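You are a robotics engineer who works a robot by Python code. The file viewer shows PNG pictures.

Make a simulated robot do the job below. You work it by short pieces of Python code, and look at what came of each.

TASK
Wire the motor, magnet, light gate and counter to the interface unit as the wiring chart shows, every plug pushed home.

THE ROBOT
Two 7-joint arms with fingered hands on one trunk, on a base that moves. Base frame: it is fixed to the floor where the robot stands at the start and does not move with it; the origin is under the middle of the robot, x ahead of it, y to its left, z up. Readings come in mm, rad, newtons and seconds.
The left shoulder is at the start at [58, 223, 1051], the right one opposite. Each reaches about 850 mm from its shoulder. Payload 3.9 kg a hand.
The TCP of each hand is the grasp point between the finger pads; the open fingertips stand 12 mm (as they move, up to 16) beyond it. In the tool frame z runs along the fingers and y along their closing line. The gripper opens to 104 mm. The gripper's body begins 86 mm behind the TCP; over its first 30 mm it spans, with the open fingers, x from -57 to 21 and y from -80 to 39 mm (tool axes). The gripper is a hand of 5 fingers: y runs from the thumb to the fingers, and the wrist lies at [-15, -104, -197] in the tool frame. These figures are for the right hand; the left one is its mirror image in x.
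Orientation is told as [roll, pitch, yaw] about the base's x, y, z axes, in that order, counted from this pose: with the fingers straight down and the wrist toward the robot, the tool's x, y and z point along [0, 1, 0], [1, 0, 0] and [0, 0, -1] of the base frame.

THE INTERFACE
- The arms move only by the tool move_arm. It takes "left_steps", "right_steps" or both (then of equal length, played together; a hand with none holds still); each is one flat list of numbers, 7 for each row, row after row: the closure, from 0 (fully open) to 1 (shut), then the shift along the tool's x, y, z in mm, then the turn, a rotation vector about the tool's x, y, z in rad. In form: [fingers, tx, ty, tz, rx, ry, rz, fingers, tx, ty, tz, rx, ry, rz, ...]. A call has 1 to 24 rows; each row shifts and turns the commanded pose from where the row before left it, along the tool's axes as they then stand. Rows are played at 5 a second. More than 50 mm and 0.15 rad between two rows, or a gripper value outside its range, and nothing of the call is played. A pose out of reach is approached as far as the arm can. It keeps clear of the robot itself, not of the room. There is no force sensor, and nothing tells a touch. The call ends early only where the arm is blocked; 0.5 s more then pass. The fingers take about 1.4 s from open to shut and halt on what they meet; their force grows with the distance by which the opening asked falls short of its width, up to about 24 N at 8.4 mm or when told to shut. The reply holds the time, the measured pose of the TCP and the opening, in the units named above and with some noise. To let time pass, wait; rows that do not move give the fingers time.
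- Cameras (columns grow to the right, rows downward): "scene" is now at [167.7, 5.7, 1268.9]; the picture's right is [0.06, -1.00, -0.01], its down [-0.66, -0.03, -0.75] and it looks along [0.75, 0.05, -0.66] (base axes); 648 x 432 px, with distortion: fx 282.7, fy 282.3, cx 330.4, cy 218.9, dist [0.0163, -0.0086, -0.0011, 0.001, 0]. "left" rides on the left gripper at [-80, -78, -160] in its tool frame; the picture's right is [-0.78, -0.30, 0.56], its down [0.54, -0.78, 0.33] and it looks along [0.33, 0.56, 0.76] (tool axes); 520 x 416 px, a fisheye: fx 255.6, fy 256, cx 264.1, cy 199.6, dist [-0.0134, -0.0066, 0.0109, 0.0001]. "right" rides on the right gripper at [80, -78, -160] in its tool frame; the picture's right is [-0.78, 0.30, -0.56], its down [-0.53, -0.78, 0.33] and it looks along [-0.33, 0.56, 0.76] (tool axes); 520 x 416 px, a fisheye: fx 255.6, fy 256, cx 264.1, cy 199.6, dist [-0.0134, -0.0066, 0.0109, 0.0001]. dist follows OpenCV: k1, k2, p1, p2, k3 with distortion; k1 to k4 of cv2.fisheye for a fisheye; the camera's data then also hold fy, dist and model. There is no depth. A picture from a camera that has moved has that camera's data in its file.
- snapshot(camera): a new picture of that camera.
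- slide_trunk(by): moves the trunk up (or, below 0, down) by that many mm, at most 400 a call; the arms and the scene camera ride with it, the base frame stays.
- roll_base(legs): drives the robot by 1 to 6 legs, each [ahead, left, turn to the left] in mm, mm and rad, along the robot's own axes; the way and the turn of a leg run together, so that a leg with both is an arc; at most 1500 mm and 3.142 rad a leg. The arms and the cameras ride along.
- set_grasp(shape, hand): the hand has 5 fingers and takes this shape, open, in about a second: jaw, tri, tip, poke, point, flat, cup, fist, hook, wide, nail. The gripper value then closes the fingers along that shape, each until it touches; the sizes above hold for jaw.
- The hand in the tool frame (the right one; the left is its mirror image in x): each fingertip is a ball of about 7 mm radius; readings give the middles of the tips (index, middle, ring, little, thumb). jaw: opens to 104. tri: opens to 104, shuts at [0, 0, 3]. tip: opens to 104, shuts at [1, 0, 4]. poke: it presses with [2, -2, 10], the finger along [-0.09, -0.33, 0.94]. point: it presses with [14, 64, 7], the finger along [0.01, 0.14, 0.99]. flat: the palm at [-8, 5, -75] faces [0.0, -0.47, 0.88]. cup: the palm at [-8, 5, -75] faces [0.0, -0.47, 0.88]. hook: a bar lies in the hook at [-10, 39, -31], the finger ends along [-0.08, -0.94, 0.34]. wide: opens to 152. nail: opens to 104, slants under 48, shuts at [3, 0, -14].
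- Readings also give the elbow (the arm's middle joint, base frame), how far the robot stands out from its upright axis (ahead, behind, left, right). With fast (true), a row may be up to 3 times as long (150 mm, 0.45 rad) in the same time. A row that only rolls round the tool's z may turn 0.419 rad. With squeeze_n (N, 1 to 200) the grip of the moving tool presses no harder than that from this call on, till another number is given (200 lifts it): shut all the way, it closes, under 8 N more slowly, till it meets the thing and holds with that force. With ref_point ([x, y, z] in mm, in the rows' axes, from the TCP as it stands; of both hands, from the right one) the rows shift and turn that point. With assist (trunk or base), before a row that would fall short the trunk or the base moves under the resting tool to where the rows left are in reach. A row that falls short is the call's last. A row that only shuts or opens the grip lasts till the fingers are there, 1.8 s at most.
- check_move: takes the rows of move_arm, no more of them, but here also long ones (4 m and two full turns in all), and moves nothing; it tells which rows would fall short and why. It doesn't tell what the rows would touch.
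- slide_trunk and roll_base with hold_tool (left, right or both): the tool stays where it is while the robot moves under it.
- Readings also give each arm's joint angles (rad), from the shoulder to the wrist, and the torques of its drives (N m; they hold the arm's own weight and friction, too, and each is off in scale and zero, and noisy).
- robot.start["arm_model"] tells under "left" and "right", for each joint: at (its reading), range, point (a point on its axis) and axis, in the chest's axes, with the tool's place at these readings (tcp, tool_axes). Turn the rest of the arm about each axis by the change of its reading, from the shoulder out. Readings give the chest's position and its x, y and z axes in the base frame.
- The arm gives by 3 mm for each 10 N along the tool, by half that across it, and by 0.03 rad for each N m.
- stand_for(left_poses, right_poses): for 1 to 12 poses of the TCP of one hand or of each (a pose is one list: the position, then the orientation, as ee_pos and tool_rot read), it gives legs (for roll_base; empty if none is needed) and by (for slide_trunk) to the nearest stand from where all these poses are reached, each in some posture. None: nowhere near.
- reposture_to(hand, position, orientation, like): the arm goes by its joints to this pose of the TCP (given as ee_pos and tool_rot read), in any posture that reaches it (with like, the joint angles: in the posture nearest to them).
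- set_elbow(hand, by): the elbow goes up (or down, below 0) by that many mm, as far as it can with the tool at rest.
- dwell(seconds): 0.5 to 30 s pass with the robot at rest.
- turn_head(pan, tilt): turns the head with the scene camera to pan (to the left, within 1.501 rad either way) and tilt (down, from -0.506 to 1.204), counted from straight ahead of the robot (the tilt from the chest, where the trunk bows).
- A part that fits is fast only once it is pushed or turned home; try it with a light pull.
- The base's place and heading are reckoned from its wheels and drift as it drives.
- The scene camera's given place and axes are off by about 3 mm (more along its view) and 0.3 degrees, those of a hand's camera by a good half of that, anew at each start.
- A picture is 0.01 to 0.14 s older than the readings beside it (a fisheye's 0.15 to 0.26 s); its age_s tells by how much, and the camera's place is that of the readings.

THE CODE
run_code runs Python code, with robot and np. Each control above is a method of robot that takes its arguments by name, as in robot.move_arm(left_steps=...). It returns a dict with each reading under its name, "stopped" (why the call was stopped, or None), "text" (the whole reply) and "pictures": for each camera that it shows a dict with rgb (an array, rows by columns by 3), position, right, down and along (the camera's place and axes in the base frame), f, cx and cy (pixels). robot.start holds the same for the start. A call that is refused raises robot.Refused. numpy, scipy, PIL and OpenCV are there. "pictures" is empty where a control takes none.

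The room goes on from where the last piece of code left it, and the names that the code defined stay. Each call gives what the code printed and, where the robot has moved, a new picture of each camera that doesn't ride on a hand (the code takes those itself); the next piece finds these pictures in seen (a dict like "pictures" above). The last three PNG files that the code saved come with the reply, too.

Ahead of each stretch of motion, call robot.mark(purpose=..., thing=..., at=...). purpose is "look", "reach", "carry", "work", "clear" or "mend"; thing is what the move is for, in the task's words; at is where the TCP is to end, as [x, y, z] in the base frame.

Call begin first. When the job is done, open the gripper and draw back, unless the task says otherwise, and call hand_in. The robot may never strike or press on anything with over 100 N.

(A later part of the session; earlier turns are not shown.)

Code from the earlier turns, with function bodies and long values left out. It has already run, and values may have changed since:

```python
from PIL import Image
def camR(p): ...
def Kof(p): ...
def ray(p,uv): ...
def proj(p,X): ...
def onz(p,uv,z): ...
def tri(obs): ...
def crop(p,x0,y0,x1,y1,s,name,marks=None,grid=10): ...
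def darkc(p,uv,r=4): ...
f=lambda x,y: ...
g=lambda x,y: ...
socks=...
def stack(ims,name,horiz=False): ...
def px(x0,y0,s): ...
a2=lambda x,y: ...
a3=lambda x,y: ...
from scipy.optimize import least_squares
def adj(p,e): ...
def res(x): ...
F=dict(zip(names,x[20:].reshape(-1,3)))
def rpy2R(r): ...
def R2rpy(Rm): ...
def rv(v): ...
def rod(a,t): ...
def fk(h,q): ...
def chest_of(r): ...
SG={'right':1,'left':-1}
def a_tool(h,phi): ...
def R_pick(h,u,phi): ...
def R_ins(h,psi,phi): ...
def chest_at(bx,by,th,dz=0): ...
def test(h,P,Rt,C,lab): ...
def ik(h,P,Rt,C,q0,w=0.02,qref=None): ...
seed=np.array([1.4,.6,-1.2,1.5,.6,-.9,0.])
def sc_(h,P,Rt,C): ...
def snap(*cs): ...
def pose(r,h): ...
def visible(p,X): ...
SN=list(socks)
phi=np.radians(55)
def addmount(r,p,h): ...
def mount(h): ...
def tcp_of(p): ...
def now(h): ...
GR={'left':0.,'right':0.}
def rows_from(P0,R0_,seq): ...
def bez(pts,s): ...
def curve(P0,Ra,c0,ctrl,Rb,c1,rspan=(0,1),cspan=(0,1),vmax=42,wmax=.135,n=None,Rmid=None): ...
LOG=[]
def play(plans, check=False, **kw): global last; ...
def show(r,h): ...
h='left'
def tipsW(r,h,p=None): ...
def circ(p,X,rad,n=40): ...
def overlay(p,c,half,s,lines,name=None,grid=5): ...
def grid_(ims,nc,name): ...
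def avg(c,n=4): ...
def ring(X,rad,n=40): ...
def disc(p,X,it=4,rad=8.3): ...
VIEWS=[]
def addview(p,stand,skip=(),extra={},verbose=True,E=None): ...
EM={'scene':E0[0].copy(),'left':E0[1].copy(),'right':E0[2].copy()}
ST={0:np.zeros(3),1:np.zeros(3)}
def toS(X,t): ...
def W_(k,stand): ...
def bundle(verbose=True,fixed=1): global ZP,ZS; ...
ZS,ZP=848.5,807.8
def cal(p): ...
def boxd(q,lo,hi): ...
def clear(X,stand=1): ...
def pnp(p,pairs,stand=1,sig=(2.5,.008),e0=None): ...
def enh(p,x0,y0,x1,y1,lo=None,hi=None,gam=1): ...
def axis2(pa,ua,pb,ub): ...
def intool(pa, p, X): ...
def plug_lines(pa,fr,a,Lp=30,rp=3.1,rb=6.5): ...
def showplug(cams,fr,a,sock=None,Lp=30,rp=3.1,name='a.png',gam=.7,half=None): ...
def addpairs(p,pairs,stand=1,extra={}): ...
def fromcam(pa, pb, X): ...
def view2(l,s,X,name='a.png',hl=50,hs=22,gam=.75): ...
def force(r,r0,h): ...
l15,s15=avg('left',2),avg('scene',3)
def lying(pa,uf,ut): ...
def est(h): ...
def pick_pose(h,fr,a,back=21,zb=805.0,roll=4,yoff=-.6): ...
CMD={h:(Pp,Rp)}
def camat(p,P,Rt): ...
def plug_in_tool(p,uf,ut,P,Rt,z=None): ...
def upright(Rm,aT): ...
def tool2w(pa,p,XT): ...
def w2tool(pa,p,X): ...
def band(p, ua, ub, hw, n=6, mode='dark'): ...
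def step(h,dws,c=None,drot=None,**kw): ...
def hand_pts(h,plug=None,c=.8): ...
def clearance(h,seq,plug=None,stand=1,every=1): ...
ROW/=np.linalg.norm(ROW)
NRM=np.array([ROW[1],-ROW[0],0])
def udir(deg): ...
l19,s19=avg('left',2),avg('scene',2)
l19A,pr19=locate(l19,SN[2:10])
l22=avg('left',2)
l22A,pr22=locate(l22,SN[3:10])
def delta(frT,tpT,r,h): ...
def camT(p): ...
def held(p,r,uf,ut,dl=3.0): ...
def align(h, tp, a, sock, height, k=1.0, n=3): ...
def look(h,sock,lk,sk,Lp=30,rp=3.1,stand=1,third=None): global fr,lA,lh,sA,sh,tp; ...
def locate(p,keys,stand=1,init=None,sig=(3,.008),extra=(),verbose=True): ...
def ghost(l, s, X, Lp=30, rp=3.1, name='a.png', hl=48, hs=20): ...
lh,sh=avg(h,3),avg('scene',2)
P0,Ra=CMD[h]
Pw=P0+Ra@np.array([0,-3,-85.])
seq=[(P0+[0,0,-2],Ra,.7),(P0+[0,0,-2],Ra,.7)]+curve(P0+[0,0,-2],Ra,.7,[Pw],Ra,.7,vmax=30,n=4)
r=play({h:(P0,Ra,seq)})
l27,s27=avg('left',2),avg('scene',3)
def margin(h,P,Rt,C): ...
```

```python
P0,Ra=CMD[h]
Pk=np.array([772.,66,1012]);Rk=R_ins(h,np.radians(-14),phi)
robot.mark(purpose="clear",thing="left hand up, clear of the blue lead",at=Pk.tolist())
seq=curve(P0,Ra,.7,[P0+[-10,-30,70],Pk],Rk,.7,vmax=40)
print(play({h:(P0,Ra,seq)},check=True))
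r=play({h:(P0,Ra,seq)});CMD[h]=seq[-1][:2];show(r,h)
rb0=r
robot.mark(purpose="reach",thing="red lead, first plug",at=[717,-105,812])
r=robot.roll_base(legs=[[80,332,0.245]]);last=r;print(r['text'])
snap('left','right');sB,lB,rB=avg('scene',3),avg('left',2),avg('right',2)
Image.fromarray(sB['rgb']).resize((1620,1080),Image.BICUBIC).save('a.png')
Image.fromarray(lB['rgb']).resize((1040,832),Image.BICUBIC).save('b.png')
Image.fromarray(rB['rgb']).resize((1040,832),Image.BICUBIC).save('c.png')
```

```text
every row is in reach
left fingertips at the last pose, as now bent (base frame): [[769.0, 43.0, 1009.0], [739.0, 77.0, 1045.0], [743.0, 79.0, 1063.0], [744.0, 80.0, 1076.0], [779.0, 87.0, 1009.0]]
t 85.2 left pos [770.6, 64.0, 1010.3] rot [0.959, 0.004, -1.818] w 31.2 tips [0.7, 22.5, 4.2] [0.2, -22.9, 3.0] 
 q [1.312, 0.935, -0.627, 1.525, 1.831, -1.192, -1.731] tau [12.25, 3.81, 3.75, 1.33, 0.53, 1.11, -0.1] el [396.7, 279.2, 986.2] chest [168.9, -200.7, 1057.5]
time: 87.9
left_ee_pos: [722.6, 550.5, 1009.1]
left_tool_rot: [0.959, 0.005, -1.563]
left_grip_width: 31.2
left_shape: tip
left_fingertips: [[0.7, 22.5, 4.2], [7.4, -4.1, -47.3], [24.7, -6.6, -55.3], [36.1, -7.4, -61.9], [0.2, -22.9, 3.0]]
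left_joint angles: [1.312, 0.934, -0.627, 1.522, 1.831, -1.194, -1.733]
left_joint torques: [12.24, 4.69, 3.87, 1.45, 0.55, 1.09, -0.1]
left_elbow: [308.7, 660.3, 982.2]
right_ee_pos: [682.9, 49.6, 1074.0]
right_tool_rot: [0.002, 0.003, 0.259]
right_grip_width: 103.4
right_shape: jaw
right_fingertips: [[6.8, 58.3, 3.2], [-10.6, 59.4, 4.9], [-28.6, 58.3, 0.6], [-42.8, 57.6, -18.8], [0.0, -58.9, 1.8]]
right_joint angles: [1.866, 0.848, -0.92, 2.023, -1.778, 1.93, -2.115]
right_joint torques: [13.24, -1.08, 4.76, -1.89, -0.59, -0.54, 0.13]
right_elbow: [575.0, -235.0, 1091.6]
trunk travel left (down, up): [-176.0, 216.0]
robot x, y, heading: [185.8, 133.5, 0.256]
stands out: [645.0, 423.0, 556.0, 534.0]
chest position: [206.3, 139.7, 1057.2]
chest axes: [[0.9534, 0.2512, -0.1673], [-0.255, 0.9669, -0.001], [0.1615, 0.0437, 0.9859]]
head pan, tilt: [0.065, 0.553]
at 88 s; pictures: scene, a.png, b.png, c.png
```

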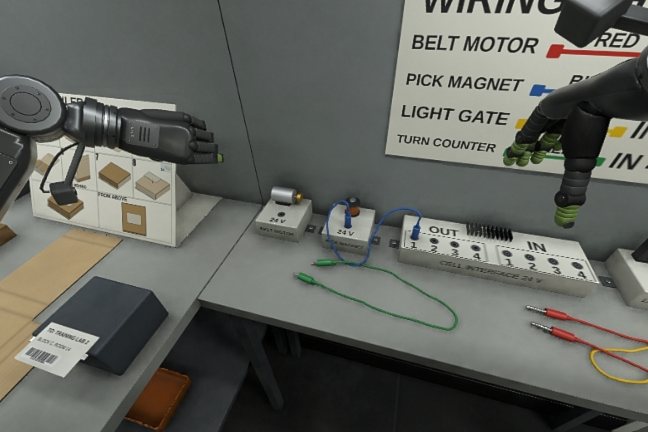

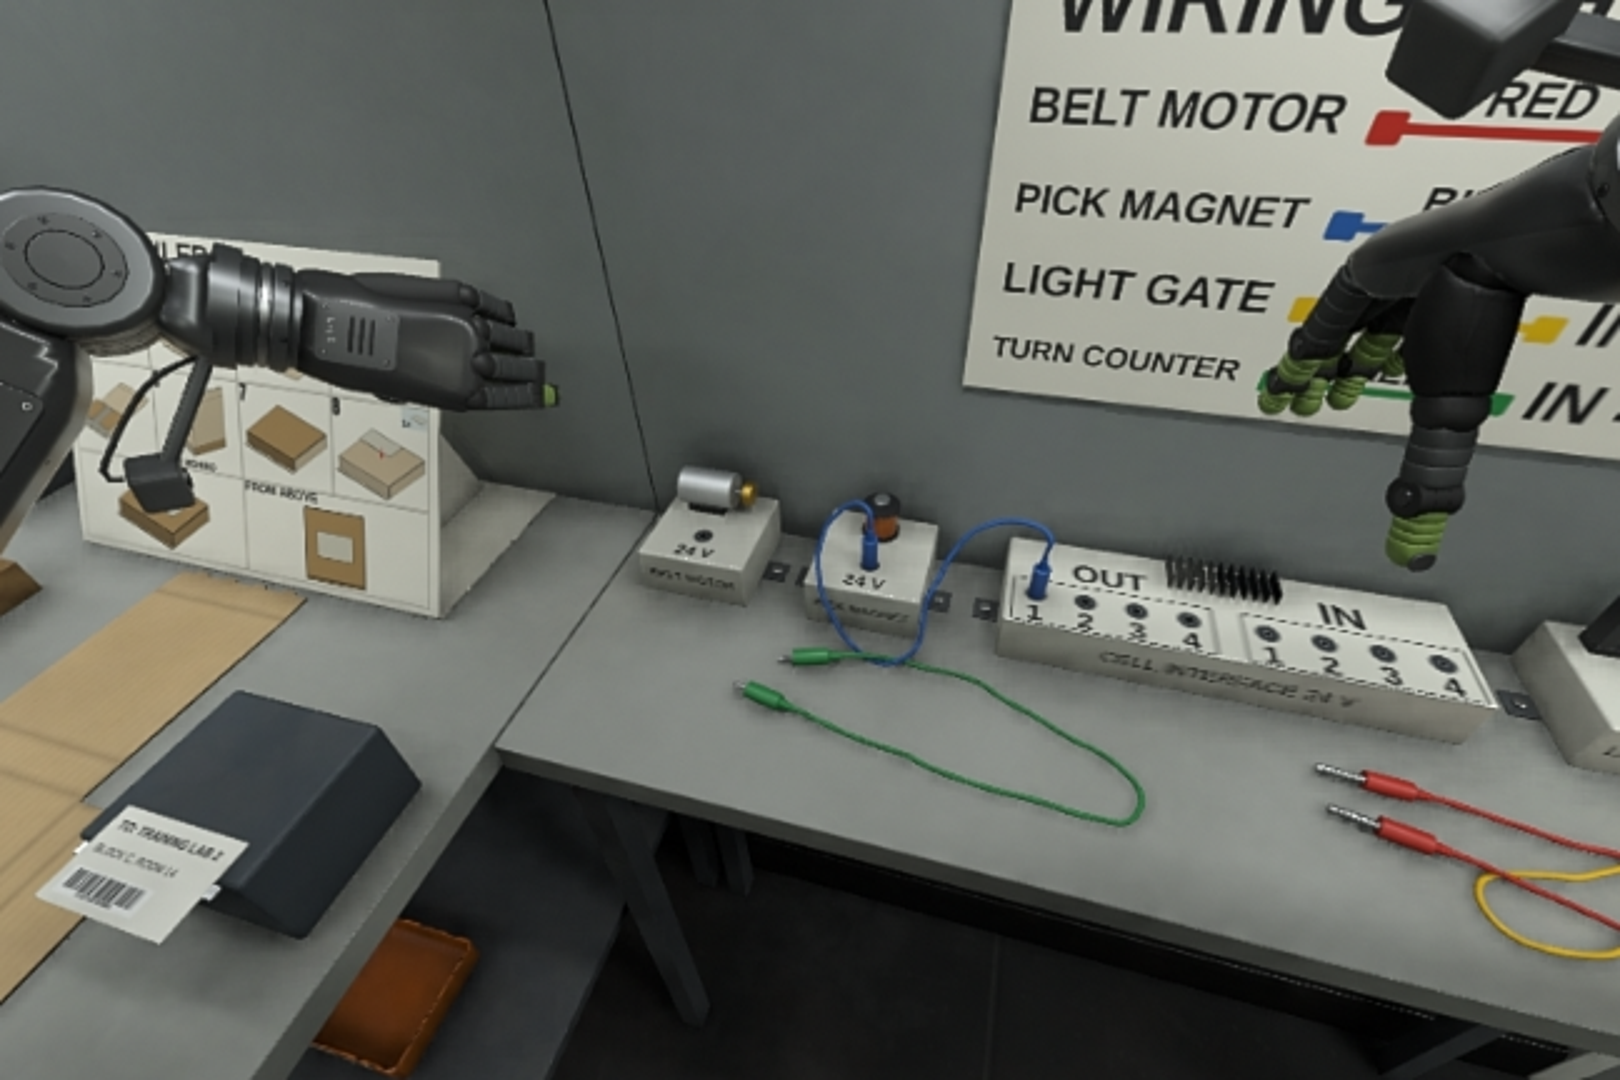

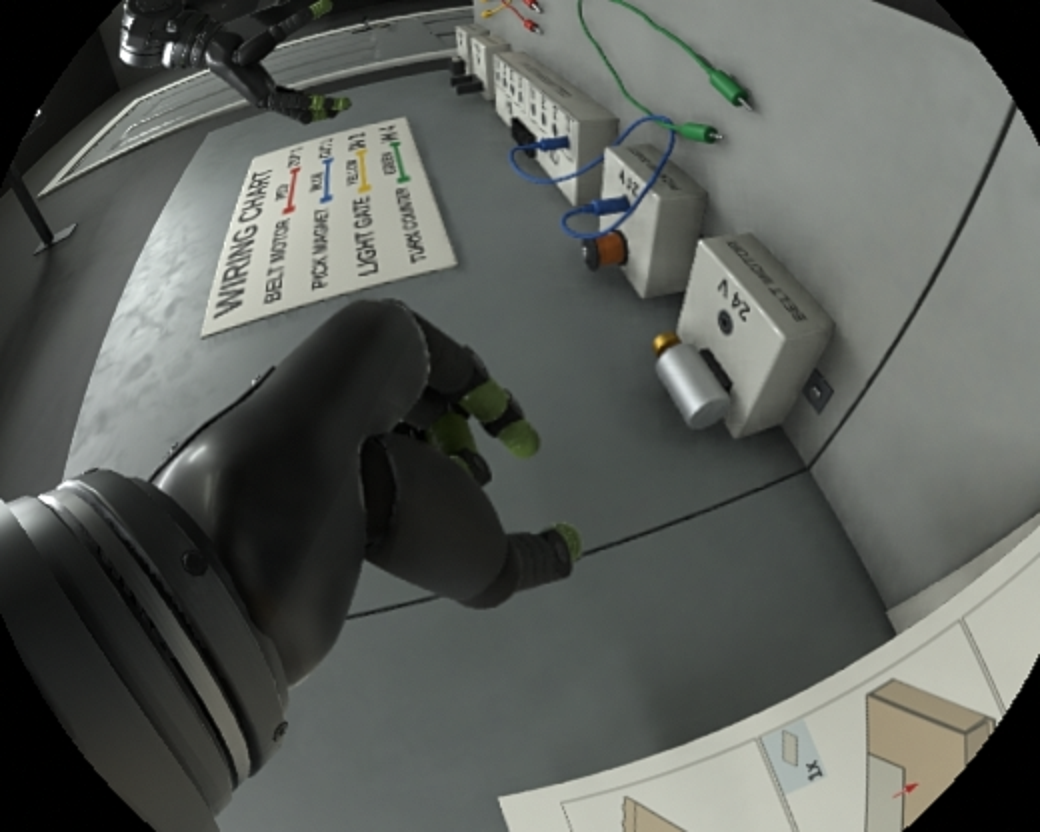

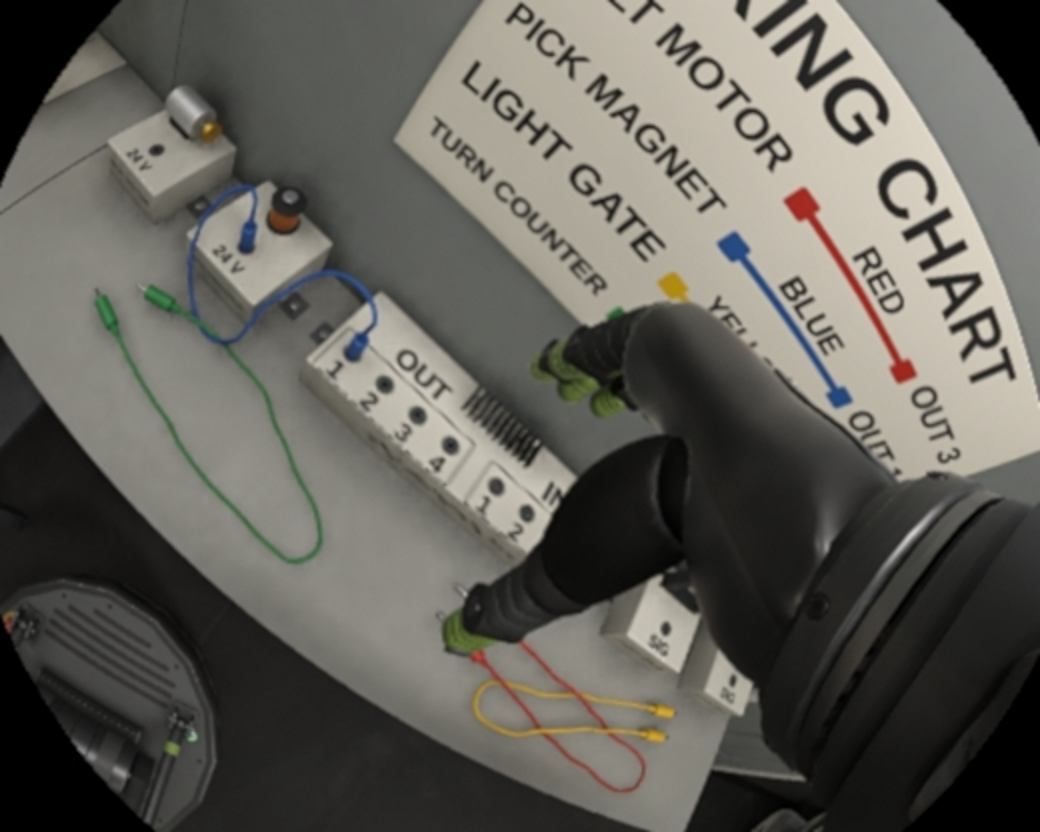

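```python
addpairs(l19,pr19);addpairs(l22,pr22);addpairs(s15,locate(s15,SN[2:],verbose=False)[1])
NST=[10]
def newstand(views):
    # views: [(picture, keys, init)] taken at the new stand; makes the new stand the reference (id 1)
    old=NST[0];NST[0]+=1
    for v in VIEWS:
        if v['stand']==1: v['stand']=old
    ST[old]=np.zeros(3)
    for p,keys,init in views:
        pa,pairs=locate(p,keys,init=init,sig=(8,.015));addpairs(p,pairs)
    bundle(verbose=False)
    print({c:EM[c]*[1,1,1,57.3,57.3,57.3] for c in EM},{s:ST[s]*[1,1,1000] for s in ST},ZS,ZP)
    for v in VIEWS[-len(views):]: print(v['p']['cam'],v['d']*[1,1,1,1e3,1e3,1e3])
    global ROW,NRM
    ROW=F['motor']-F['counter'];ROW[2]=0;ROW/=np.linalg.norm(ROW);NRM=np.array([ROW[1],-ROW[0],0])
import inspect
src=inspect.getsource(bundle) if False else None
def bundle(verbose=True,fixed=1):
    global ZS,ZP
    from scipy.sparse import lil_matrix
    nm=sorted({k for v in VIEWS for k in v['obs']});ix={k:i for i,k in enumerate(nm)};cams=['scene','left','right'];sts=[s for s in ST if s!=fixed]
    nv=len(VIEWS);o1=18;o2=o1+3*len(sts);o3=o2+6*nv;o4=o3+2
    x0=np.r_[np.concatenate([EM[c] for c in cams]),np.concatenate([ST[s] for s in sts]),np.concatenate([v.get('d',np.zeros(6)) for v in VIEWS]),ZS,ZP,np.concatenate([F[k] for k in nm])]
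    def un(x):
        return {c:x[6*i:6*i+6] for i,c in enumerate(cams)},{fixed:np.zeros(3),**{s:x[o1+3*i:o1+3*i+3] for i,s in enumerate(sts)}},x[o2:o3].reshape(-1,6),x[o4:].reshape(-1,3)
    def rs(x):
        E,T,D,X=un(x);r=[]
        r+=list(E['scene']/[2,2,6,.004,.004,.004])
        for c in cams[1:]: r+=list(E[c]/[1.8,1.8,2.5,.0025,.0025,.0025])
        for s in sts: r+=list(T[s]/[20,20,.03])
        for v,d in zip(VIEWS,D):
            r+=list(d/([.4,.4,.4,.0006,.0006,.0006] if v['p']['cam']=='scene' else [.9,.9,.9,.0018,.0018,.0018]))
            pa=adj(v['p'],E[v['p']['cam']]+d);ks=list(v['obs'])
            if not ks: continue
            e=proj(pa,toS(X[[ix[k] for k in ks]],T[v['stand']]))-np.array([v['obs'][k][0] for k in ks])
            r+=list((e/np.array([v['obs'][k][1] for k in ks])[:,None]).ravel())
        for k in nm:
            if k in socks: r.append((X[ix[k],2]-x[o3])/.15)
            elif k[0] in 'brgy' and '_' in k: r.append((X[ix[k],2]-x[o3+1])/.5)
        return np.array(r)
    so=least_squares(rs,x0,x_scale='jac',max_nfev=8)
    so=least_squares(rs,so.x,loss='soft_l1',x_scale='jac',max_nfev=10)
    E,T,D,X=un(so.x);EM.update({k:v.copy() for k,v in E.items()});ST.update({k:v.copy() for k,v in T.items()});ZS,ZP=so.x[o3:o4]
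    for k in nm: F[k]=X[ix[k]].copy()
    for v,d in zip(VIEWS,D): v['d']=d.copy()
    print('cost',so.cost)
gs=lambda x,y:(x/2.5-.3,y/2.5-.3)
Fold={k:v.copy() for k,v in F.items()}
newstand([(sB,['motor']+SN[3:10],[('motor',gs(703,536),1),('o2',gs(1084,602),1),('i4',gs(1442,664),1)]),
 (rB,['motor','o2','o3','o4','i1','i2','gate','counter'],[('motor',g(157,150),1),('o2',g(385,384),1),('i2',g(527,513),1),('gate',g(665,629),1)]),
 (lB,['motor'],[('motor',g(726,322),1)])])
for k in SN+['rF_f','rF_t','rN_f','rN_t']: print(k,F[k],F[k]-Fold[k])
```

```text
scene d [ 2.24  0.51 -2.12 -0.27  4.32  3.49] {'motor': [-0.0, -0.0], 'o2': [0.0, -0.0], 'o3': [-0.0, 0.1], 'o4': [0.0, 0.0], 'i1': [-0.0, -0.0], 'i2': [-0.0, 0.0], 'i3': [-0.0, -0.0], 'i4': [0.0, -0.0]}
right d [ 3.19  2.93  0.17 -3.6   1.74  6.29] {'motor': [-0.0, 0.0], 'o2': [0.0, -0.0], 'o3': [-0.0, 0.0], 'o4': [0.0, -0.0], 'i1': [0.0, -0.0], 'i2': [-0.0, -0.0], 'gate': [-0.0, -0.0], 'counter': [-0.0, 0.0]}
left d [-2.25 -2.66  0.47  2.8  -2.69 -1.56] {'motor': [-0.0, -0.0]}
cost 38.30967552342577
{'scene': array([ 1.57,  0.22,  8.67, -0.25, -0.31,  0.11]), 'left': array([ 1.3 ,  2.32,  0.66, -0.12,  0.11, -0.18]), 'right': array([ 0.37,  2.88, -1.76, -0.11, -0.05,  0.03])} {0: array([-0.86, -4.59, -7.99]), 1: array([0., 0., 0.]), 10: array([-2.01, -4.93, -6.11])} 847.094456339945 806.5638072285702
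scene [-0.04 -0.03 -0.05  0.01 -0.02 -0.12]
right [ 0.16 -0.29  0.04  0.09  0.43  1.13]
left [-0.15 -0.28  0.02  0.34 -0.2  -0.17]
motor [778.58 452.61 847.06] [-0.64  4.88 -0.78]
magnet [787.23 297.76 847.11] [ 0.37  5.08 -0.79]
o1 [794.86 158.09 847.12] [ 1.37  5.04 -0.81]
o2 [797.11 119.2  847.1 ] [ 1.61  4.99 -0.8 ]
o3 [799.22  80.26 847.06] [ 1.97  5.05 -0.82]
o4 [801.39  41.33 847.08] [ 2.2   5.03 -0.82]
i1 [804.53 -14.53 847.11] [ 2.56  4.96 -0.8 ]
i2 [806.67 -53.43 847.08] [ 2.89  4.89 -0.8 ]
i3 [808.88 -92.25 847.1 ] [ 3.12  4.85 -0.78]
i4 [ 811.08 -131.19  847.09] [ 3.4   4.8  -0.78]
gate [ 819.05 -270.87  847.11] [ 4.42  4.57 -0.78]
counter [ 828.06 -425.42  847.11] [ 5.63  4.24 -0.81]
rF_f [721.61 -80.07 806.53] [ 2.88  4.29 -0.81]
rF_t [721.91 -50.77 806.33] [ 2.69  4.35 -0.81]
rN_f [686.17 -82.22 806.48] [ 2.84  4.06 -0.8 ]
rN_t [690.9  -52.66 806.36] [ 2.65  4.14 -0.81]
at 88 s; pictures: none, as the robot has not moved
```

```python
h='right';EXTRA=['magnet','o1']
sBA=cal(sB)
fr=F['rF_f'].copy();a=F['rF_t']-F['rF_r'];a[2]=0;a/=np.linalg.norm(a);print(a)
showplug([sBA],fr,a,gam=1)
Pp,Rp=pick_pose(h,fr,a,back=20,zb=ZP-1,roll=0,yoff=-.6)
C=chest_of(last);q0=np.array(last['right_joint angles'])
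for up,bk in [(90,20),(120,50)]:
    Pt=Pp+[-bk,0,up];q1,e,er,mg,el,wr=ik(h,Pt,Rp,C,seed);print(q1,e,mg,el)
    seq=[]
    for s in np.linspace(0,1,9):
        p_,R_,pts,_=fk(h,q0+s*(q1-q0));seq.append((C[0]+C[1]@p_,C[1]@R_,0))
    clearance(h,seq)
```

```text
[0.03 1.   0.  ]
[-0.16  1.16  0.61  2.15  1.38 -1.13  0.84] 0.06772752741190174 0.3595312902196697 [ 354.6  -367.13  932.21]
0 [ 682.   48. 1076.] 0 [(127.2, 'tipI', 'wall'), (131.1, 'dipI', 'wall'), (131.7, 'pipI', 'wall')]
1 [ 612.  132. 1074.] 0 [(184.1, 'pipI', 'wall'), (187.4, 'mcpI', 'wall'), (190.5, 'mcpL', 'wall')]
2 [ 566.  156. 1151.] 0 [(171.6, 'cam', 'wall'), (200.4, 'wrist', 'wall'), (220.0, 'mcpI', 'wall')]
3 [ 596.  116. 1242.] 0 [(121.5, 'cam', 'wall'), (192.7, 'wrist', 'wall'), (215.6, 'palm', 'wall')]
4 [ 686.   39. 1273.] 0 [(120.0, 'cam', 'wall'), (162.2, 'tipT', 'wall'), (170.2, 'ipT', 'wall')]
5 [ 779.  -38. 1217.] 0 [(72.6, 'tipT', 'wall'), (92.0, 'ipT', 'wall'), (105.4, 'tipI', 'wall')]
6 [ 821.  -88. 1103.] 0 [(39.9, 'tipI', 'wall'), (57.6, 'dipI', 'wall'), (60.4, 'tipT', 'wall')]
7 [ 791. -105.  982.] 0 [(38.6, 'tipI', 'wall'), (52.2, 'dipI', 'wall'), (65.0, 'pipI', 'wall')]
8 [ 702. -102.  898.] 0 [(43.6, 'tipI', 'iface'), (58.8, 'dipI', 'iface'), (67.4, 'pipR', 'iface')]
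[-0.23  1.14  0.8   2.24  1.44 -1.24  0.89] 0.10381872048843378 0.2685466276977131 [ 343.41 -368.86  931.91]
0 [ 682.   48. 1076.] 0 [(127.2, 'tipI', 'wall'), (131.1, 'dipI', 'wall'), (131.7, 'pipI', 'wall')]
1 [ 607.  134. 1080.] 0 [(189.1, 'pipI', 'wall'), (192.4, 'mcpI', 'wall'), (194.8, 'mcpL', 'wall')]
2 [ 557.  153. 1165.] 0 [(180.9, 'cam', 'wall'), (208.7, 'wrist', 'wall'), (229.5, 'mcpI', 'wall')]
3 [ 583.  104. 1261.] 0 [(134.2, 'cam', 'wall'), (205.1, 'wrist', 'wall'), (228.3, 'palm', 'wall')]
4 [ 671.   20. 1294.] 0 [(136.3, 'cam', 'wall'), (178.7, 'tipT', 'wall'), (186.6, 'ipT', 'wall')]
5 [ 761.  -57. 1239.] 0 [(92.9, 'tipT', 'wall'), (112.2, 'ipT', 'wall'), (124.7, 'tipI', 'wall')]
6 [ 799. -100. 1127.] 0 [(62.8, 'tipI', 'wall'), (80.5, 'dipI', 'wall'), (83.9, 'tipT', 'wall')]
7 [ 765. -109. 1010.] 0 [(64.7, 'tipI', 'wall'), (78.4, 'dipI', 'wall'), (91.3, 'pipI', 'wall')]
8 [ 672. -102.  928.] 0 [(83.0, 'tipI', 'iface'), (98.1, 'dipI', 'iface'), (109.1, 'pipR', 'iface')]
at 88 s; pictures: a.png
```

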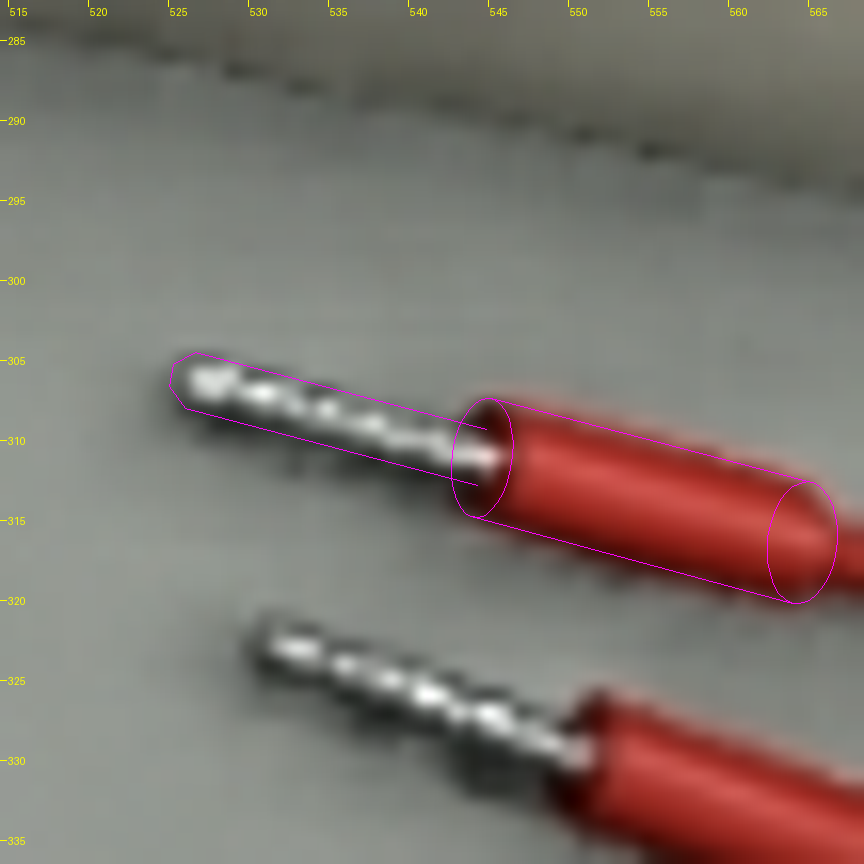

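```python
qn=np.array([1.25,1.15,-1.05,2.0,.8,-.8,1.3])
def jpath(q0,q1,C,n=15):
    seq=[]
    for s in np.linspace(0,1,n):
        p_,R_,pts,_=fk(h,q0+s*(q1-q0));seq.append((C[0]+C[1]@p_,C[1]@R_,0))
    A,Bp=seq[0][0],seq[-1][0];u_=(Bp-A);dev=0;cl=1e9
    for P,Rt,c in seq:
        t=np.clip((P-A)@u_/(u_@u_),0,1);dev=max(dev,np.linalg.norm(P-A-t*u_))
        for n_,x,rad in hand_pts(h,None,0): cl=min(cl,clear(P+Rt@np.array(x,float))[0]-rad)
    return seq,dev,cl,max(P[2] for P,_,_ in seq),min(P[2] for P,_,_ in seq)
print(ik(h,Pp,Rp,C,qn,qref=qn))
for up,bk,pit in [(100,20,0),(130,30,0),(130,30,-.3),(170,20,-.5),(200,20,-.7),(170,50,-.5),(230,30,-.9)]:
    Pt=Pp+[-bk,0,up];Rt=rv([0,pit,0])@Rp;q1,e,er,mg,el,wr=ik(h,Pt,Rt,C,qn,qref=qn)
    print(up,bk,pit,q1,round(e,1),round(mg,2),np.array(jpath(q0,q1,C)[1:]))
```

```text
(array([ 1.09,  1.66, -1.27,  2.04,  1.37, -0.38,  0.97]), np.float64(0.02972917644382731), np.float64(0.00014233558572475735), np.float64(0.4695732633170371), array([ 377.83, -384.86, 1063.22]), array([ 613.81, -224.36,  961.36]))
100 20 0 [ 1.32  1.78 -1.18  2.15  1.6  -0.65  0.9 ] 0.0 0.36 [ 164.73   53.34 1204.57  908.31]
130 30 0 [ 1.4   1.8  -1.14  2.18  1.66 -0.75  0.9 ] 0.0 0.34 [ 178.4    63.59 1230.71  938.31]
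130 30 -0.3 [ 1.24  1.94 -1.2   2.31  1.21 -0.31  1.14] 0.0 0.2 [ 139.64  102.06 1139.63  938.31]
170 20 -0.5 [ 1.39  1.96 -1.28  2.34  0.87 -0.24  1.38] 0.0 0.17 [ 123.19  120.81 1123.83  978.32]
200 20 -0.7 [ 1.74  1.98 -1.55  2.38  0.55 -0.23  1.52] 0.0 0.13 [ 108.46  127.01 1116.3  1008.34]
170 50 -0.5 [ 1.43  2.06 -1.33  2.43  0.87 -0.22  1.38] 0.0 0.09 [ 124.75  127.24 1115.62  978.32]
230 30 -0.9 [ 2.09  2.06 -1.82  2.43  0.39 -0.2   1.49] 0.0 0.09 [  96.86  127.24 1125.84 1038.35]
at 88 s; pictures: none, as the robot has not moved
```

```python
Pt=Pp+[-25,0,130];Rt=rv([0,-.22,0])@Rp;q1,e,er,mg,el,wr=ik(h,Pt,Rt,C,qn,qref=qn);print(q1,jpath(q0,q1,C)[1:])
robot.mark(purpose="reach",thing="red lead, first plug",at=Pp.round().tolist())
r=robot.set_grasp(shape='tip',hand='right')
r=robot.reposture_to(hand='right',position=[float(x) for x in Pt],orientation=[float(x) for x in R2rpy(Rt)],like=[float(x) for x in q1]);last=r;print(r['stopped']);show(r,h)
CMD[h]=(Pt,Rt);r_free=r
snap(h);r30=avg(h,3);addmount(r,r30,h)
Image.fromarray(r30['rgb']).resize((1040,832),Image.BICUBIC).save('a.png')
print(r['right_fingertips'])
```

```text
[ 1.32  1.89 -1.2   2.27  1.41 -0.44  0.99] (np.float64(153.66369196338377), np.float64(96.35599296198636), np.float64(1176.8164561503622), np.float64(938.3086516043729))
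None
t 94.2 right pos [696.2, -101.4, 938.6] rot [0.621, -0.225, -0.028] w 104.3 tips [-0.7, 57.8, 1.7] [0.4, -59.1, 2.0] 
 q [1.285, 1.904, -1.161, 2.274, 1.428, -0.426, 0.99] tau [3.29, 5.78, 6.36, -0.67, -0.12, 0.76, 0.07] el [303.3, -391.4, 1095.1] chest [205.1, 139.2, 1054.3]
[[-0.7, 57.8, 1.7], [-8.9, -3.2, -47.0], [-25.6, -6.5, -54.7], [-36.3, -9.0, -62.5], [0.4, -59.1, 2.0]]
at 94 s; pictures: scene, a.png
```

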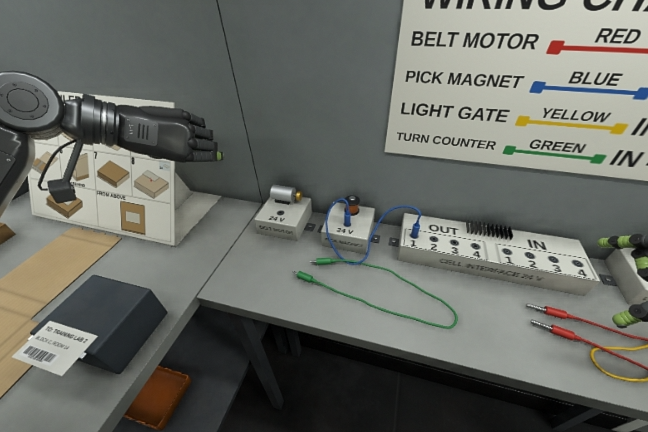

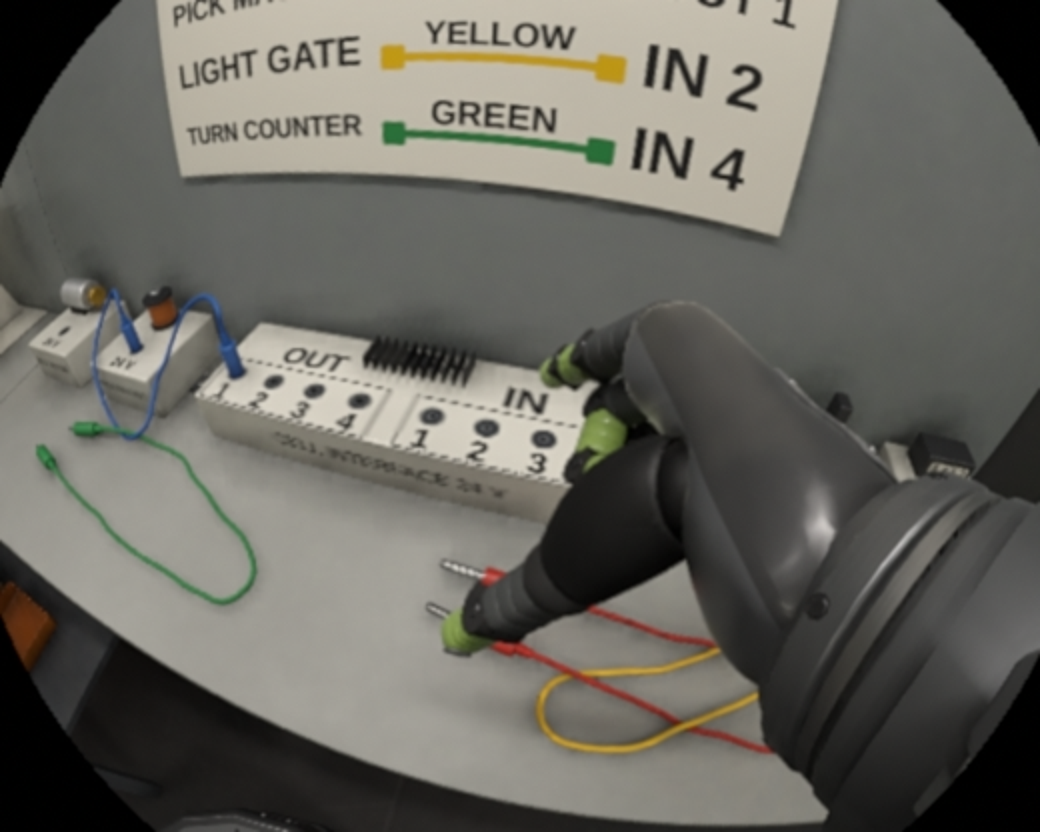

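```python
pa,pr=locate(r30,['motor','o2','o3','o4','i1','i2','i3']);addpairs(r30,pr)
Pp,Rp=pick_pose(h,fr,a,back=20,zb=ZP-.3,roll=2,yoff=-.6)
P0,Ra=CMD[h]
seq=curve(P0,Ra,0,[Pp+[-15,0,80],Pp+[0,0,25]],Rp,.78,rspan=(0,.8),cspan=(0,.6),n=8)
clearance(h,seq+[(Pp,Rp,.78)]);print(play({h:(P0,Ra,seq)},check=True))
r=play({h:(P0,Ra,seq)});CMD[h]=seq[-1][:2];show(r,h);r_free=r
snap(h);r31,s31=avg(h,3),avg('scene',2);addmount(r,r31,h)
r31A,pr31=locate(r31,['o2','o3','o4','i1','i2']);addpairs(r31,pr31)
print('tcp by camera',tool2w(r31A,r31,np.zeros(3))-CMD[h][0])
showplug([r31A,cal(s31)],fr,a,gam=1)
ims=[overlay(r31A,proj(r31A,X)[0],22,9,[circ(r31A,X,7)]) for X in [tool2w(r31A,r31,np.array(b)) for b in np.array(r['right_fingertips'])[[0,4]]]];stack(ims,'b.png',True)
```

```text
right d [ 0.15  0.32  0.65 -0.73  1.13  0.7 ] {'o2': [-0.0, 0.0], 'o3': [0.0, -0.0], 'o4': [0.0, -0.0], 'i1': [-0.0, 0.0], 'i2': [0.0, -0.0], 'i3': [-0.0, 0.0]}
0 [ 698. -102.  931.] 0.1 [(87.9, 'tipI', 'iface'), (102.2, 'dipI', 'iface'), (105.0, 'pipL', 'iface')]
1 [ 702. -102.  915.] 0.31 [(70.9, 'tipI', 'iface'), (84.3, 'dipI', 'iface'), (87.6, 'pipR', 'iface')]
2 [ 705. -102.  899.] 0.51 [(57.2, 'tipI', 'iface'), (68.0, 'dipI', 'iface'), (70.3, 'pipR', 'iface')]
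3 [ 709. -102.  882.] 0.72 [(48.2, 'tipI', 'iface'), (53.3, 'pipR', 'iface'), (54.0, 'dipI', 'iface')]
4 [ 713. -102.  866.] 0.78 [(36.9, 'pipR', 'iface'), (37.8, 'pipM', 'iface'), (39.2, 'tipI', 'iface')]
5 [ 717. -102.  850.] 0.78 [(21.6, 'pipM', 'iface'), (22.5, 'pipR', 'iface'), (25.5, 'pipI', 'iface')]
6 [ 720. -102.  839.] 0.78 [(12.2, 'pipM', 'iface'), (14.5, 'pipI', 'iface'), (15.1, 'pipR', 'iface')]
7 [ 722. -102.  834.] 0.78 [(8.9, 'pipM', 'iface'), (10.0, 'pipI', 'iface'), (13.1, 'pipR', 'iface')]
8 [ 722. -102.  809.] 0.78 [(-3.3, 'tipT', 'table'), (-1.2, 'tipI', 'table'), (3.9, 'pipI', 'iface')]
every row is in reach
right fingertips at the last pose, as now bent (base frame): [[779.0, -103.0, 835.0], [716.0, -136.0, 867.0], [712.0, -154.0, 865.0], [710.0, -167.0, 864.0], [662.0, -99.0, 830.0]]
t 96.3 right pos [721.6, -99.7, 834.3] rot [0.61, -0.036, -0.022] w 24.7 tips [1.3, 12.6, 2.1] [-0.4, -15.7, 2.8] 
 q [1.14, 1.707, -1.25, 2.089, 1.395, -0.408, 0.962] tau [4.73, 7.23, 6.03, -0.52, -0.19, 0.85, 0.01] el [365.8, -388.7, 1069.2] chest [205.4, 139.2, 1054.3]
right d [-0.63 -1.25  0.88  1.04  1.9  -0.92] {'o2': [0.0, -0.0], 'o3': [-0.0, 0.0], 'o4': [-0.0, 0.1], 'i1': [0.0, -0.1], 'i2': [-0.0, 0.0]}
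tcp by camera [1.18 1.33 0.22]
at 96 s; pictures: scene, a.png, b.png
```

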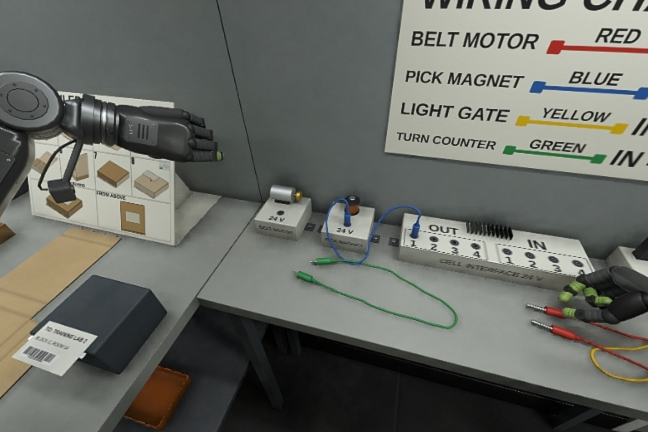

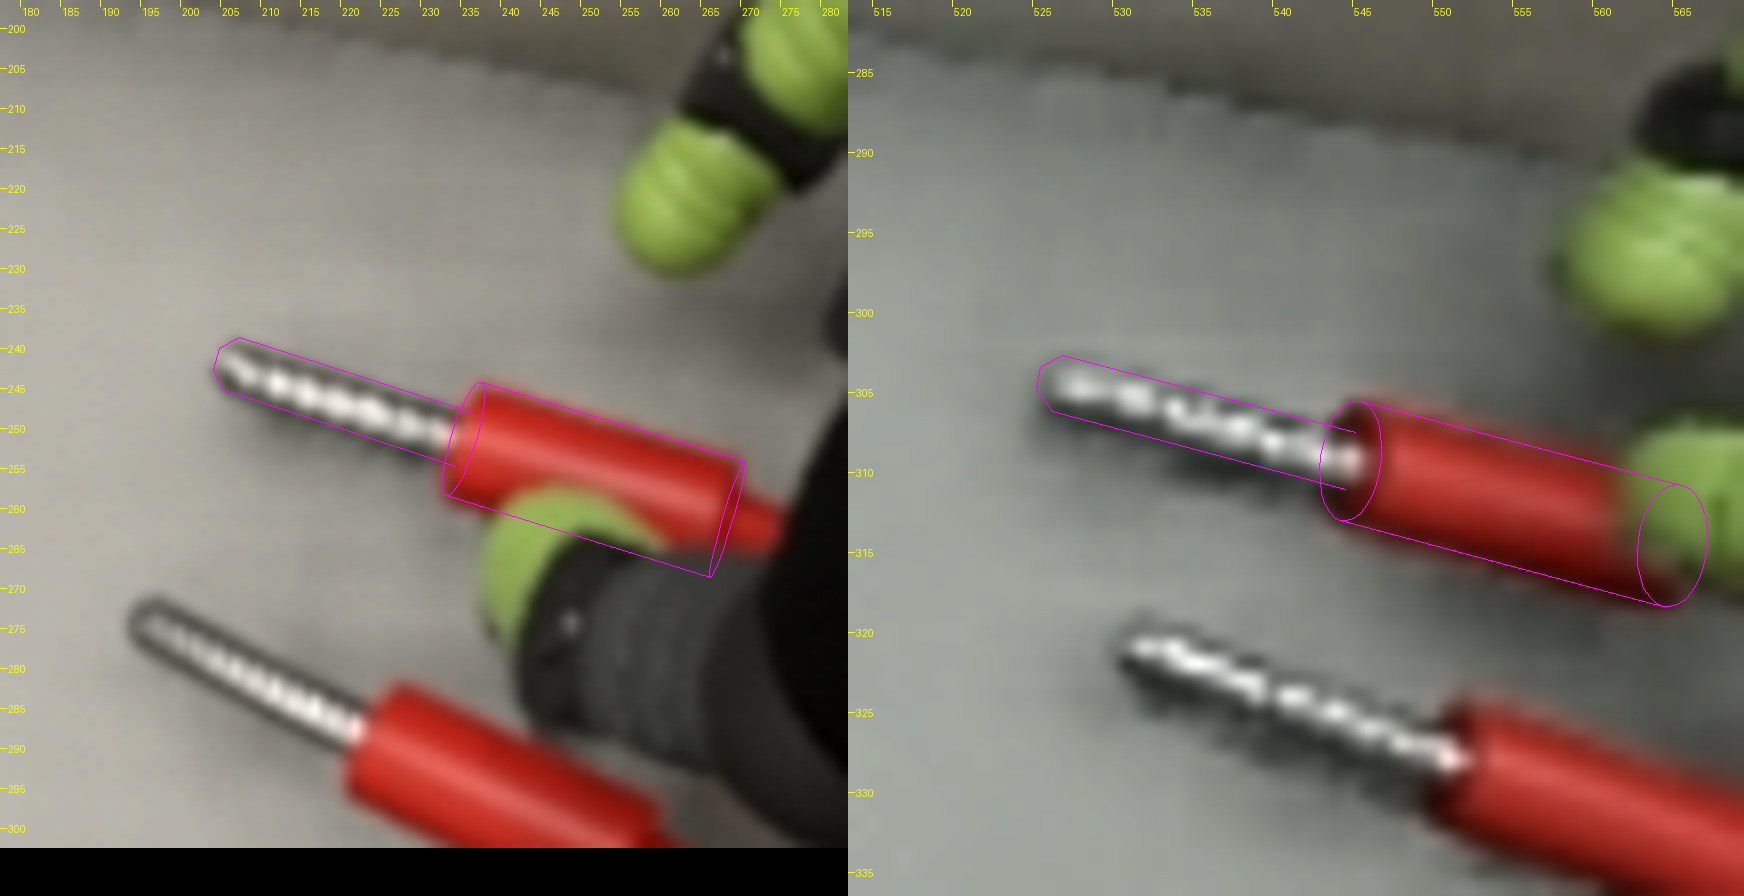

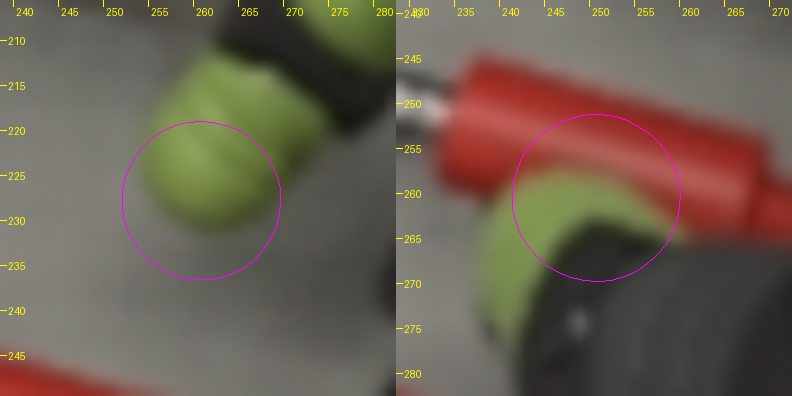

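```python
r=step(h,[[-.8,-1,-10],[-.2,-.2,-9],[0,0,-4],[0,0,-2.3]]);print(tipsW(r,h))
r=robot.move_arm(right_steps=[1,0,0,0,0,0,0],squeeze_n=6);last=r;LOG.append(r);GR[h]=1;show(r,h);print(force(r,r_free,h)[0],tipsW(r,h))
snap(h);snap(h);r32=avg(h,3)
crop(r32,185,200,285,280,10,'a.png',grid=5)
```

```text
moved [ -1.4  -3.1 -22.9] asked [ -1.   -1.2 -25.3] lag [-0.32  0.43  2.63] F [-2.92  0.98 -4.42]
t 97.6 right pos [720.2, -102.8, 811.4] rot [0.612, -0.038, -0.021] w 21.4 tips [0.1, 18.0, 3.8] [1.7, -18.8, 3.5] 
 q [1.105, 1.689, -1.288, 2.07, 1.328, -0.346, 0.995] tau [2.93, 5.87, 4.2, 0.88, -0.21, -0.08, -0.25] el [373.8, -386.1, 1064.0] chest [205.7, 138.7, 1055.4]
[[ 738.35 -100.92  809.03]
 [ 701.56  -99.01  808.8 ]]
t 98.8 right pos [719.7, -102.4, 811.1] rot [0.612, -0.038, -0.021] w 7.8 tips [0.7, 10.6, 4.4] [1.3, -13.3, 3.2] 
 q [1.105, 1.689, -1.29, 2.072, 1.319, -0.344, 1.002] tau [3.39, 6.7, 4.77, -0.39, -0.42, 0.13, -0.06] el [372.5, -386.7, 1067.0] chest [206.0, 139.1, 1055.3]
[-0.12 -0.09 -3.95] [[730.48 -99.52 808.31]
 [706.54 -99.22 808.72]]
at 99 s; pictures: scene, a.png
```

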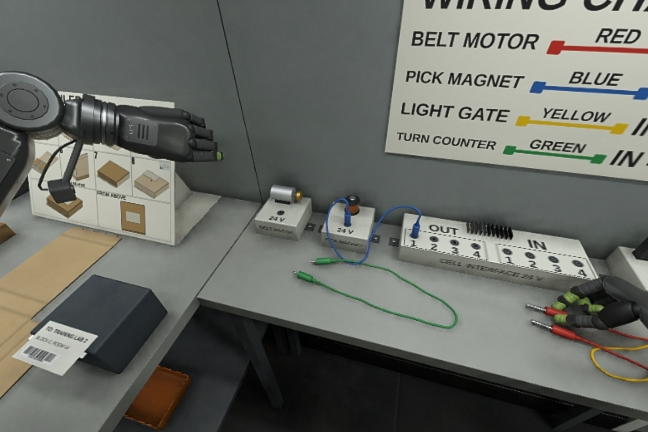

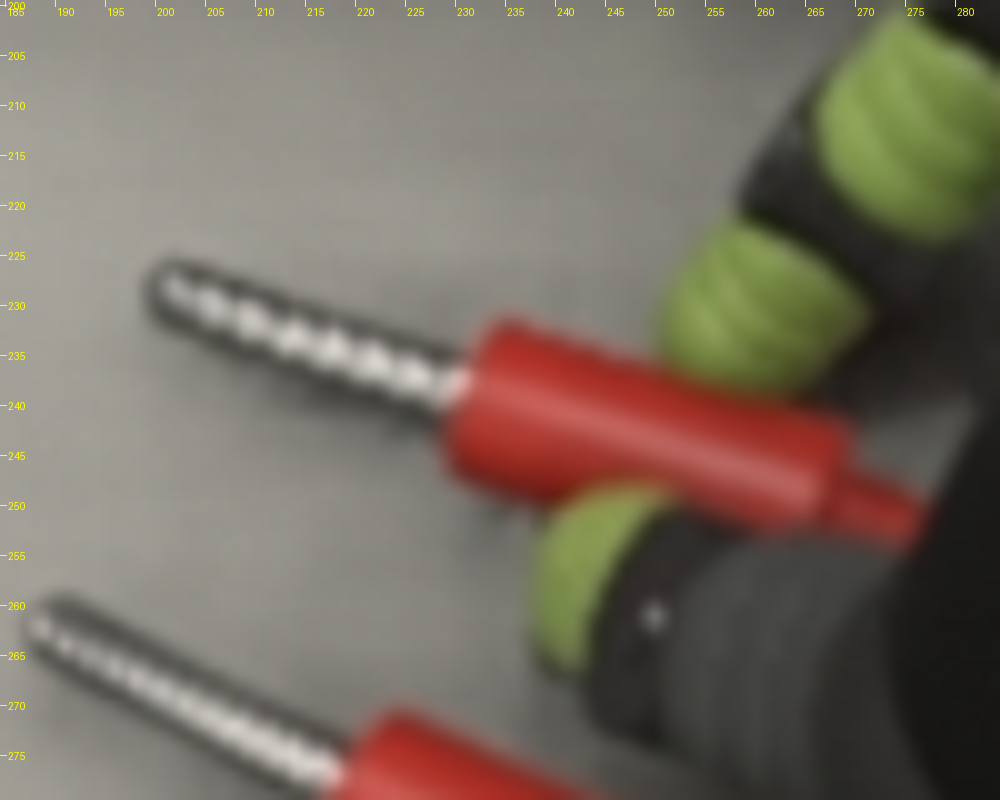

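```python
frT,tpT=held(r32,last,(231.4,238.8),(198.6,227.7),3.0);aT=(tpT-frT)/np.linalg.norm(tpT-frT);print(frT,tpT,aT,np.linalg.norm(tpT-frT))
def simq(h,seq,every=2):
    q=np.array(last[h+'_joint angles']);C=chest_of(last)
    for i,(P,Rt,c) in enumerate(seq):
        q,e,er,mg,el,wr=ik(h,P,Rt,C,q,qref=q)
        if i%every==0 or i==len(seq)-1: print(i,q,round(e,1),el.round(0))
def seen_by(cam,h,P,Rt,X,c=.9):
    # smallest distance of the sight line from the hand's parts
    d=X-cam;L_=np.linalg.norm(d);d/=L_;out=[]
    for n,x,rad in hand_pts(h,None,c)+[('knM',[-11*SG[h],28,-72],14),('ppI',[5*SG[h],33,-50],11),('back',[5*SG[h],-5,-95],25),('back2',[-25*SG[h],-5,-95],25)]:
        W=P+Rt@np.array(x,float);t=np.clip((W-cam)@d,0,L_);out.append((round(float(np.linalg.norm(W-cam-t*d)-rad),1),n))
    return min(out)
for ps in [15,30,40,50]:
    Ri=upright(R_ins(h,np.radians(ps),phi),aT);Ph=F['o3']+[0,0,9]-Ri@tpT
    print(ps,seen_by(sB['position'],h,Ph,Ri,F['o3']+[0,0,10]),seen_by(sB['position'],h,Ph,Ri,F['o3']+[0,0,30]))
Ri=upright(R_ins(h,np.radians(40),phi),aT);Ph=F['o3']+[0,0,10]-Ri@tpT
P0,Ra=CMD[h]
seq=curve(P0,Ra,1,[P0+[-12,5,115],Ph+[-55,-45,25],Ph],Ri,1,rspan=(.12,.92))
clearance(h,seq,tpT,every=2);simq(h,seq);print(play({h:(P0,Ra,seq)},check=True))
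```

```text
[15.14 -1.78 17.36] [39.54 -1.05 34.45] [0.82 0.02 0.57] 29.80345452026017
15 (0.2, 'mcpI') (-8.4, 'mcpI')
30 (6.3, 'ppI') (-3.2, 'ppI')
40 (3.1, 'pipI') (-9.6, 'pipI')
50 (6.2, 'pipI') (-1.1, 'pipI')
0 [ 719. -101.  826.] 1.0 [(7.9, 'pipI', 'iface'), (10.3, 'pipM', 'iface'), (14.0, 'tipT', 'table')]
2 [718. -90. 861.] 1.0 [(32.1, 'pipR', 'iface'), (33.2, 'pipL', 'iface'), (33.6, 'tipI', 'iface')]
4 [719. -77. 878.] 1.0 [(42.5, 'tipI', 'iface'), (51.1, 'dipI', 'iface'), (54.8, 'pipL', 'iface')]
6 [722. -63. 892.] 1.0 [(52.8, 'tipI', 'iface'), (63.1, 'tipT', 'iface'), (65.4, 'pin', 'iface')]
8 [726. -46. 903.] 1.0 [(61.5, 'tipI', 'iface'), (62.1, 'tipT', 'iface'), (65.3, 'pin', 'iface')]
10 [732. -28. 911.] 1.0 [(60.4, 'tipT', 'iface'), (61.3, 'pin', 'iface'), (67.7, 'tipI', 'iface')]
12 [739.  -8. 917.] 1.0 [(53.4, 'pin', 'iface'), (58.5, 'tipT', 'iface'), (70.9, 'tipI', 'iface')]
14 [747.  11. 920.] 1.0 [(42.2, 'pin', 'iface'), (57.2, 'tipT', 'iface'), (68.7, 'ipT', 'iface')]
16 [756.  29. 920.] 1.0 [(29.0, 'pin', 'iface'), (57.1, 'tipT', 'iface'), (66.8, 'ipT', 'iface')]
18 [766.  47. 919.] 1.0 [(17.8, 'pin', 'iface'), (58.0, 'tipT', 'iface'), (65.1, 'tipI', 'iface')]
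20 [778.  62. 916.] 1.0 [(13.8, 'pin', 'iface'), (48.0, 'tipT', 'fins'), (58.7, 'ipT', 'fins')]
22 [793.  78. 909.] 1.0 [(7.6, 'pin', 'iface'), (33.8, 'tipT', 'fins'), (43.6, 'ipT', 'fins')]
0 [ 1.12  1.7  -1.26  2.09  1.35 -0.39  1.  ] 0.0 [ 368. -387. 1067.]
2 [ 1.16  1.72 -1.21  2.13  1.43 -0.4   0.8 ] 0.0 [ 362. -388. 1071.]
4 [ 1.18  1.71 -1.19  2.14  1.54 -0.36  0.48] 0.0 [ 363. -388. 1071.]
6 [ 1.21  1.69 -1.19  2.13  1.69 -0.33  0.11] 0.0 [ 369. -387. 1066.]
8 [ 1.26  1.65 -1.19  2.12  1.87 -0.34 -0.29] 0.0 [ 380. -385. 1059.]
10 [ 1.29  1.59 -1.19  2.09  2.03 -0.37 -0.67] 0.0 [ 396. -381. 1051.]
12 [ 1.29  1.52 -1.17  2.05  2.15 -0.43 -1.  ] 0.0 [ 415. -374. 1041.]
14 [ 1.29  1.44 -1.13  2.    2.21 -0.51 -1.29] 0.0 [ 437. -364. 1031.]
16 [ 1.29  1.36 -1.1   1.94  2.22 -0.61 -1.53] 0.0 [ 459. -352. 1019.]
18 [ 1.3   1.27 -1.07  1.86  2.2  -0.73 -1.75] 0.0 [ 482. -336. 1009.]
20 [ 1.32  1.18 -1.06  1.78  2.17 -0.85 -1.97] 0.0 [ 504. -319. 1000.]
22 [ 1.34  1.1  -1.07  1.71  2.13 -0.88 -2.03] 0.0 [ 522. -301.  993.]
every row is in reach
right fingertips at the last pose, as now bent (base frame): [[789.0, 88.0, 906.0], [768.0, 53.0, 945.0], [772.0, 53.0, 963.0], [773.0, 53.0, 976.0], [804.0, 68.0, 906.0]]
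at 99 s; pictures: scene
```

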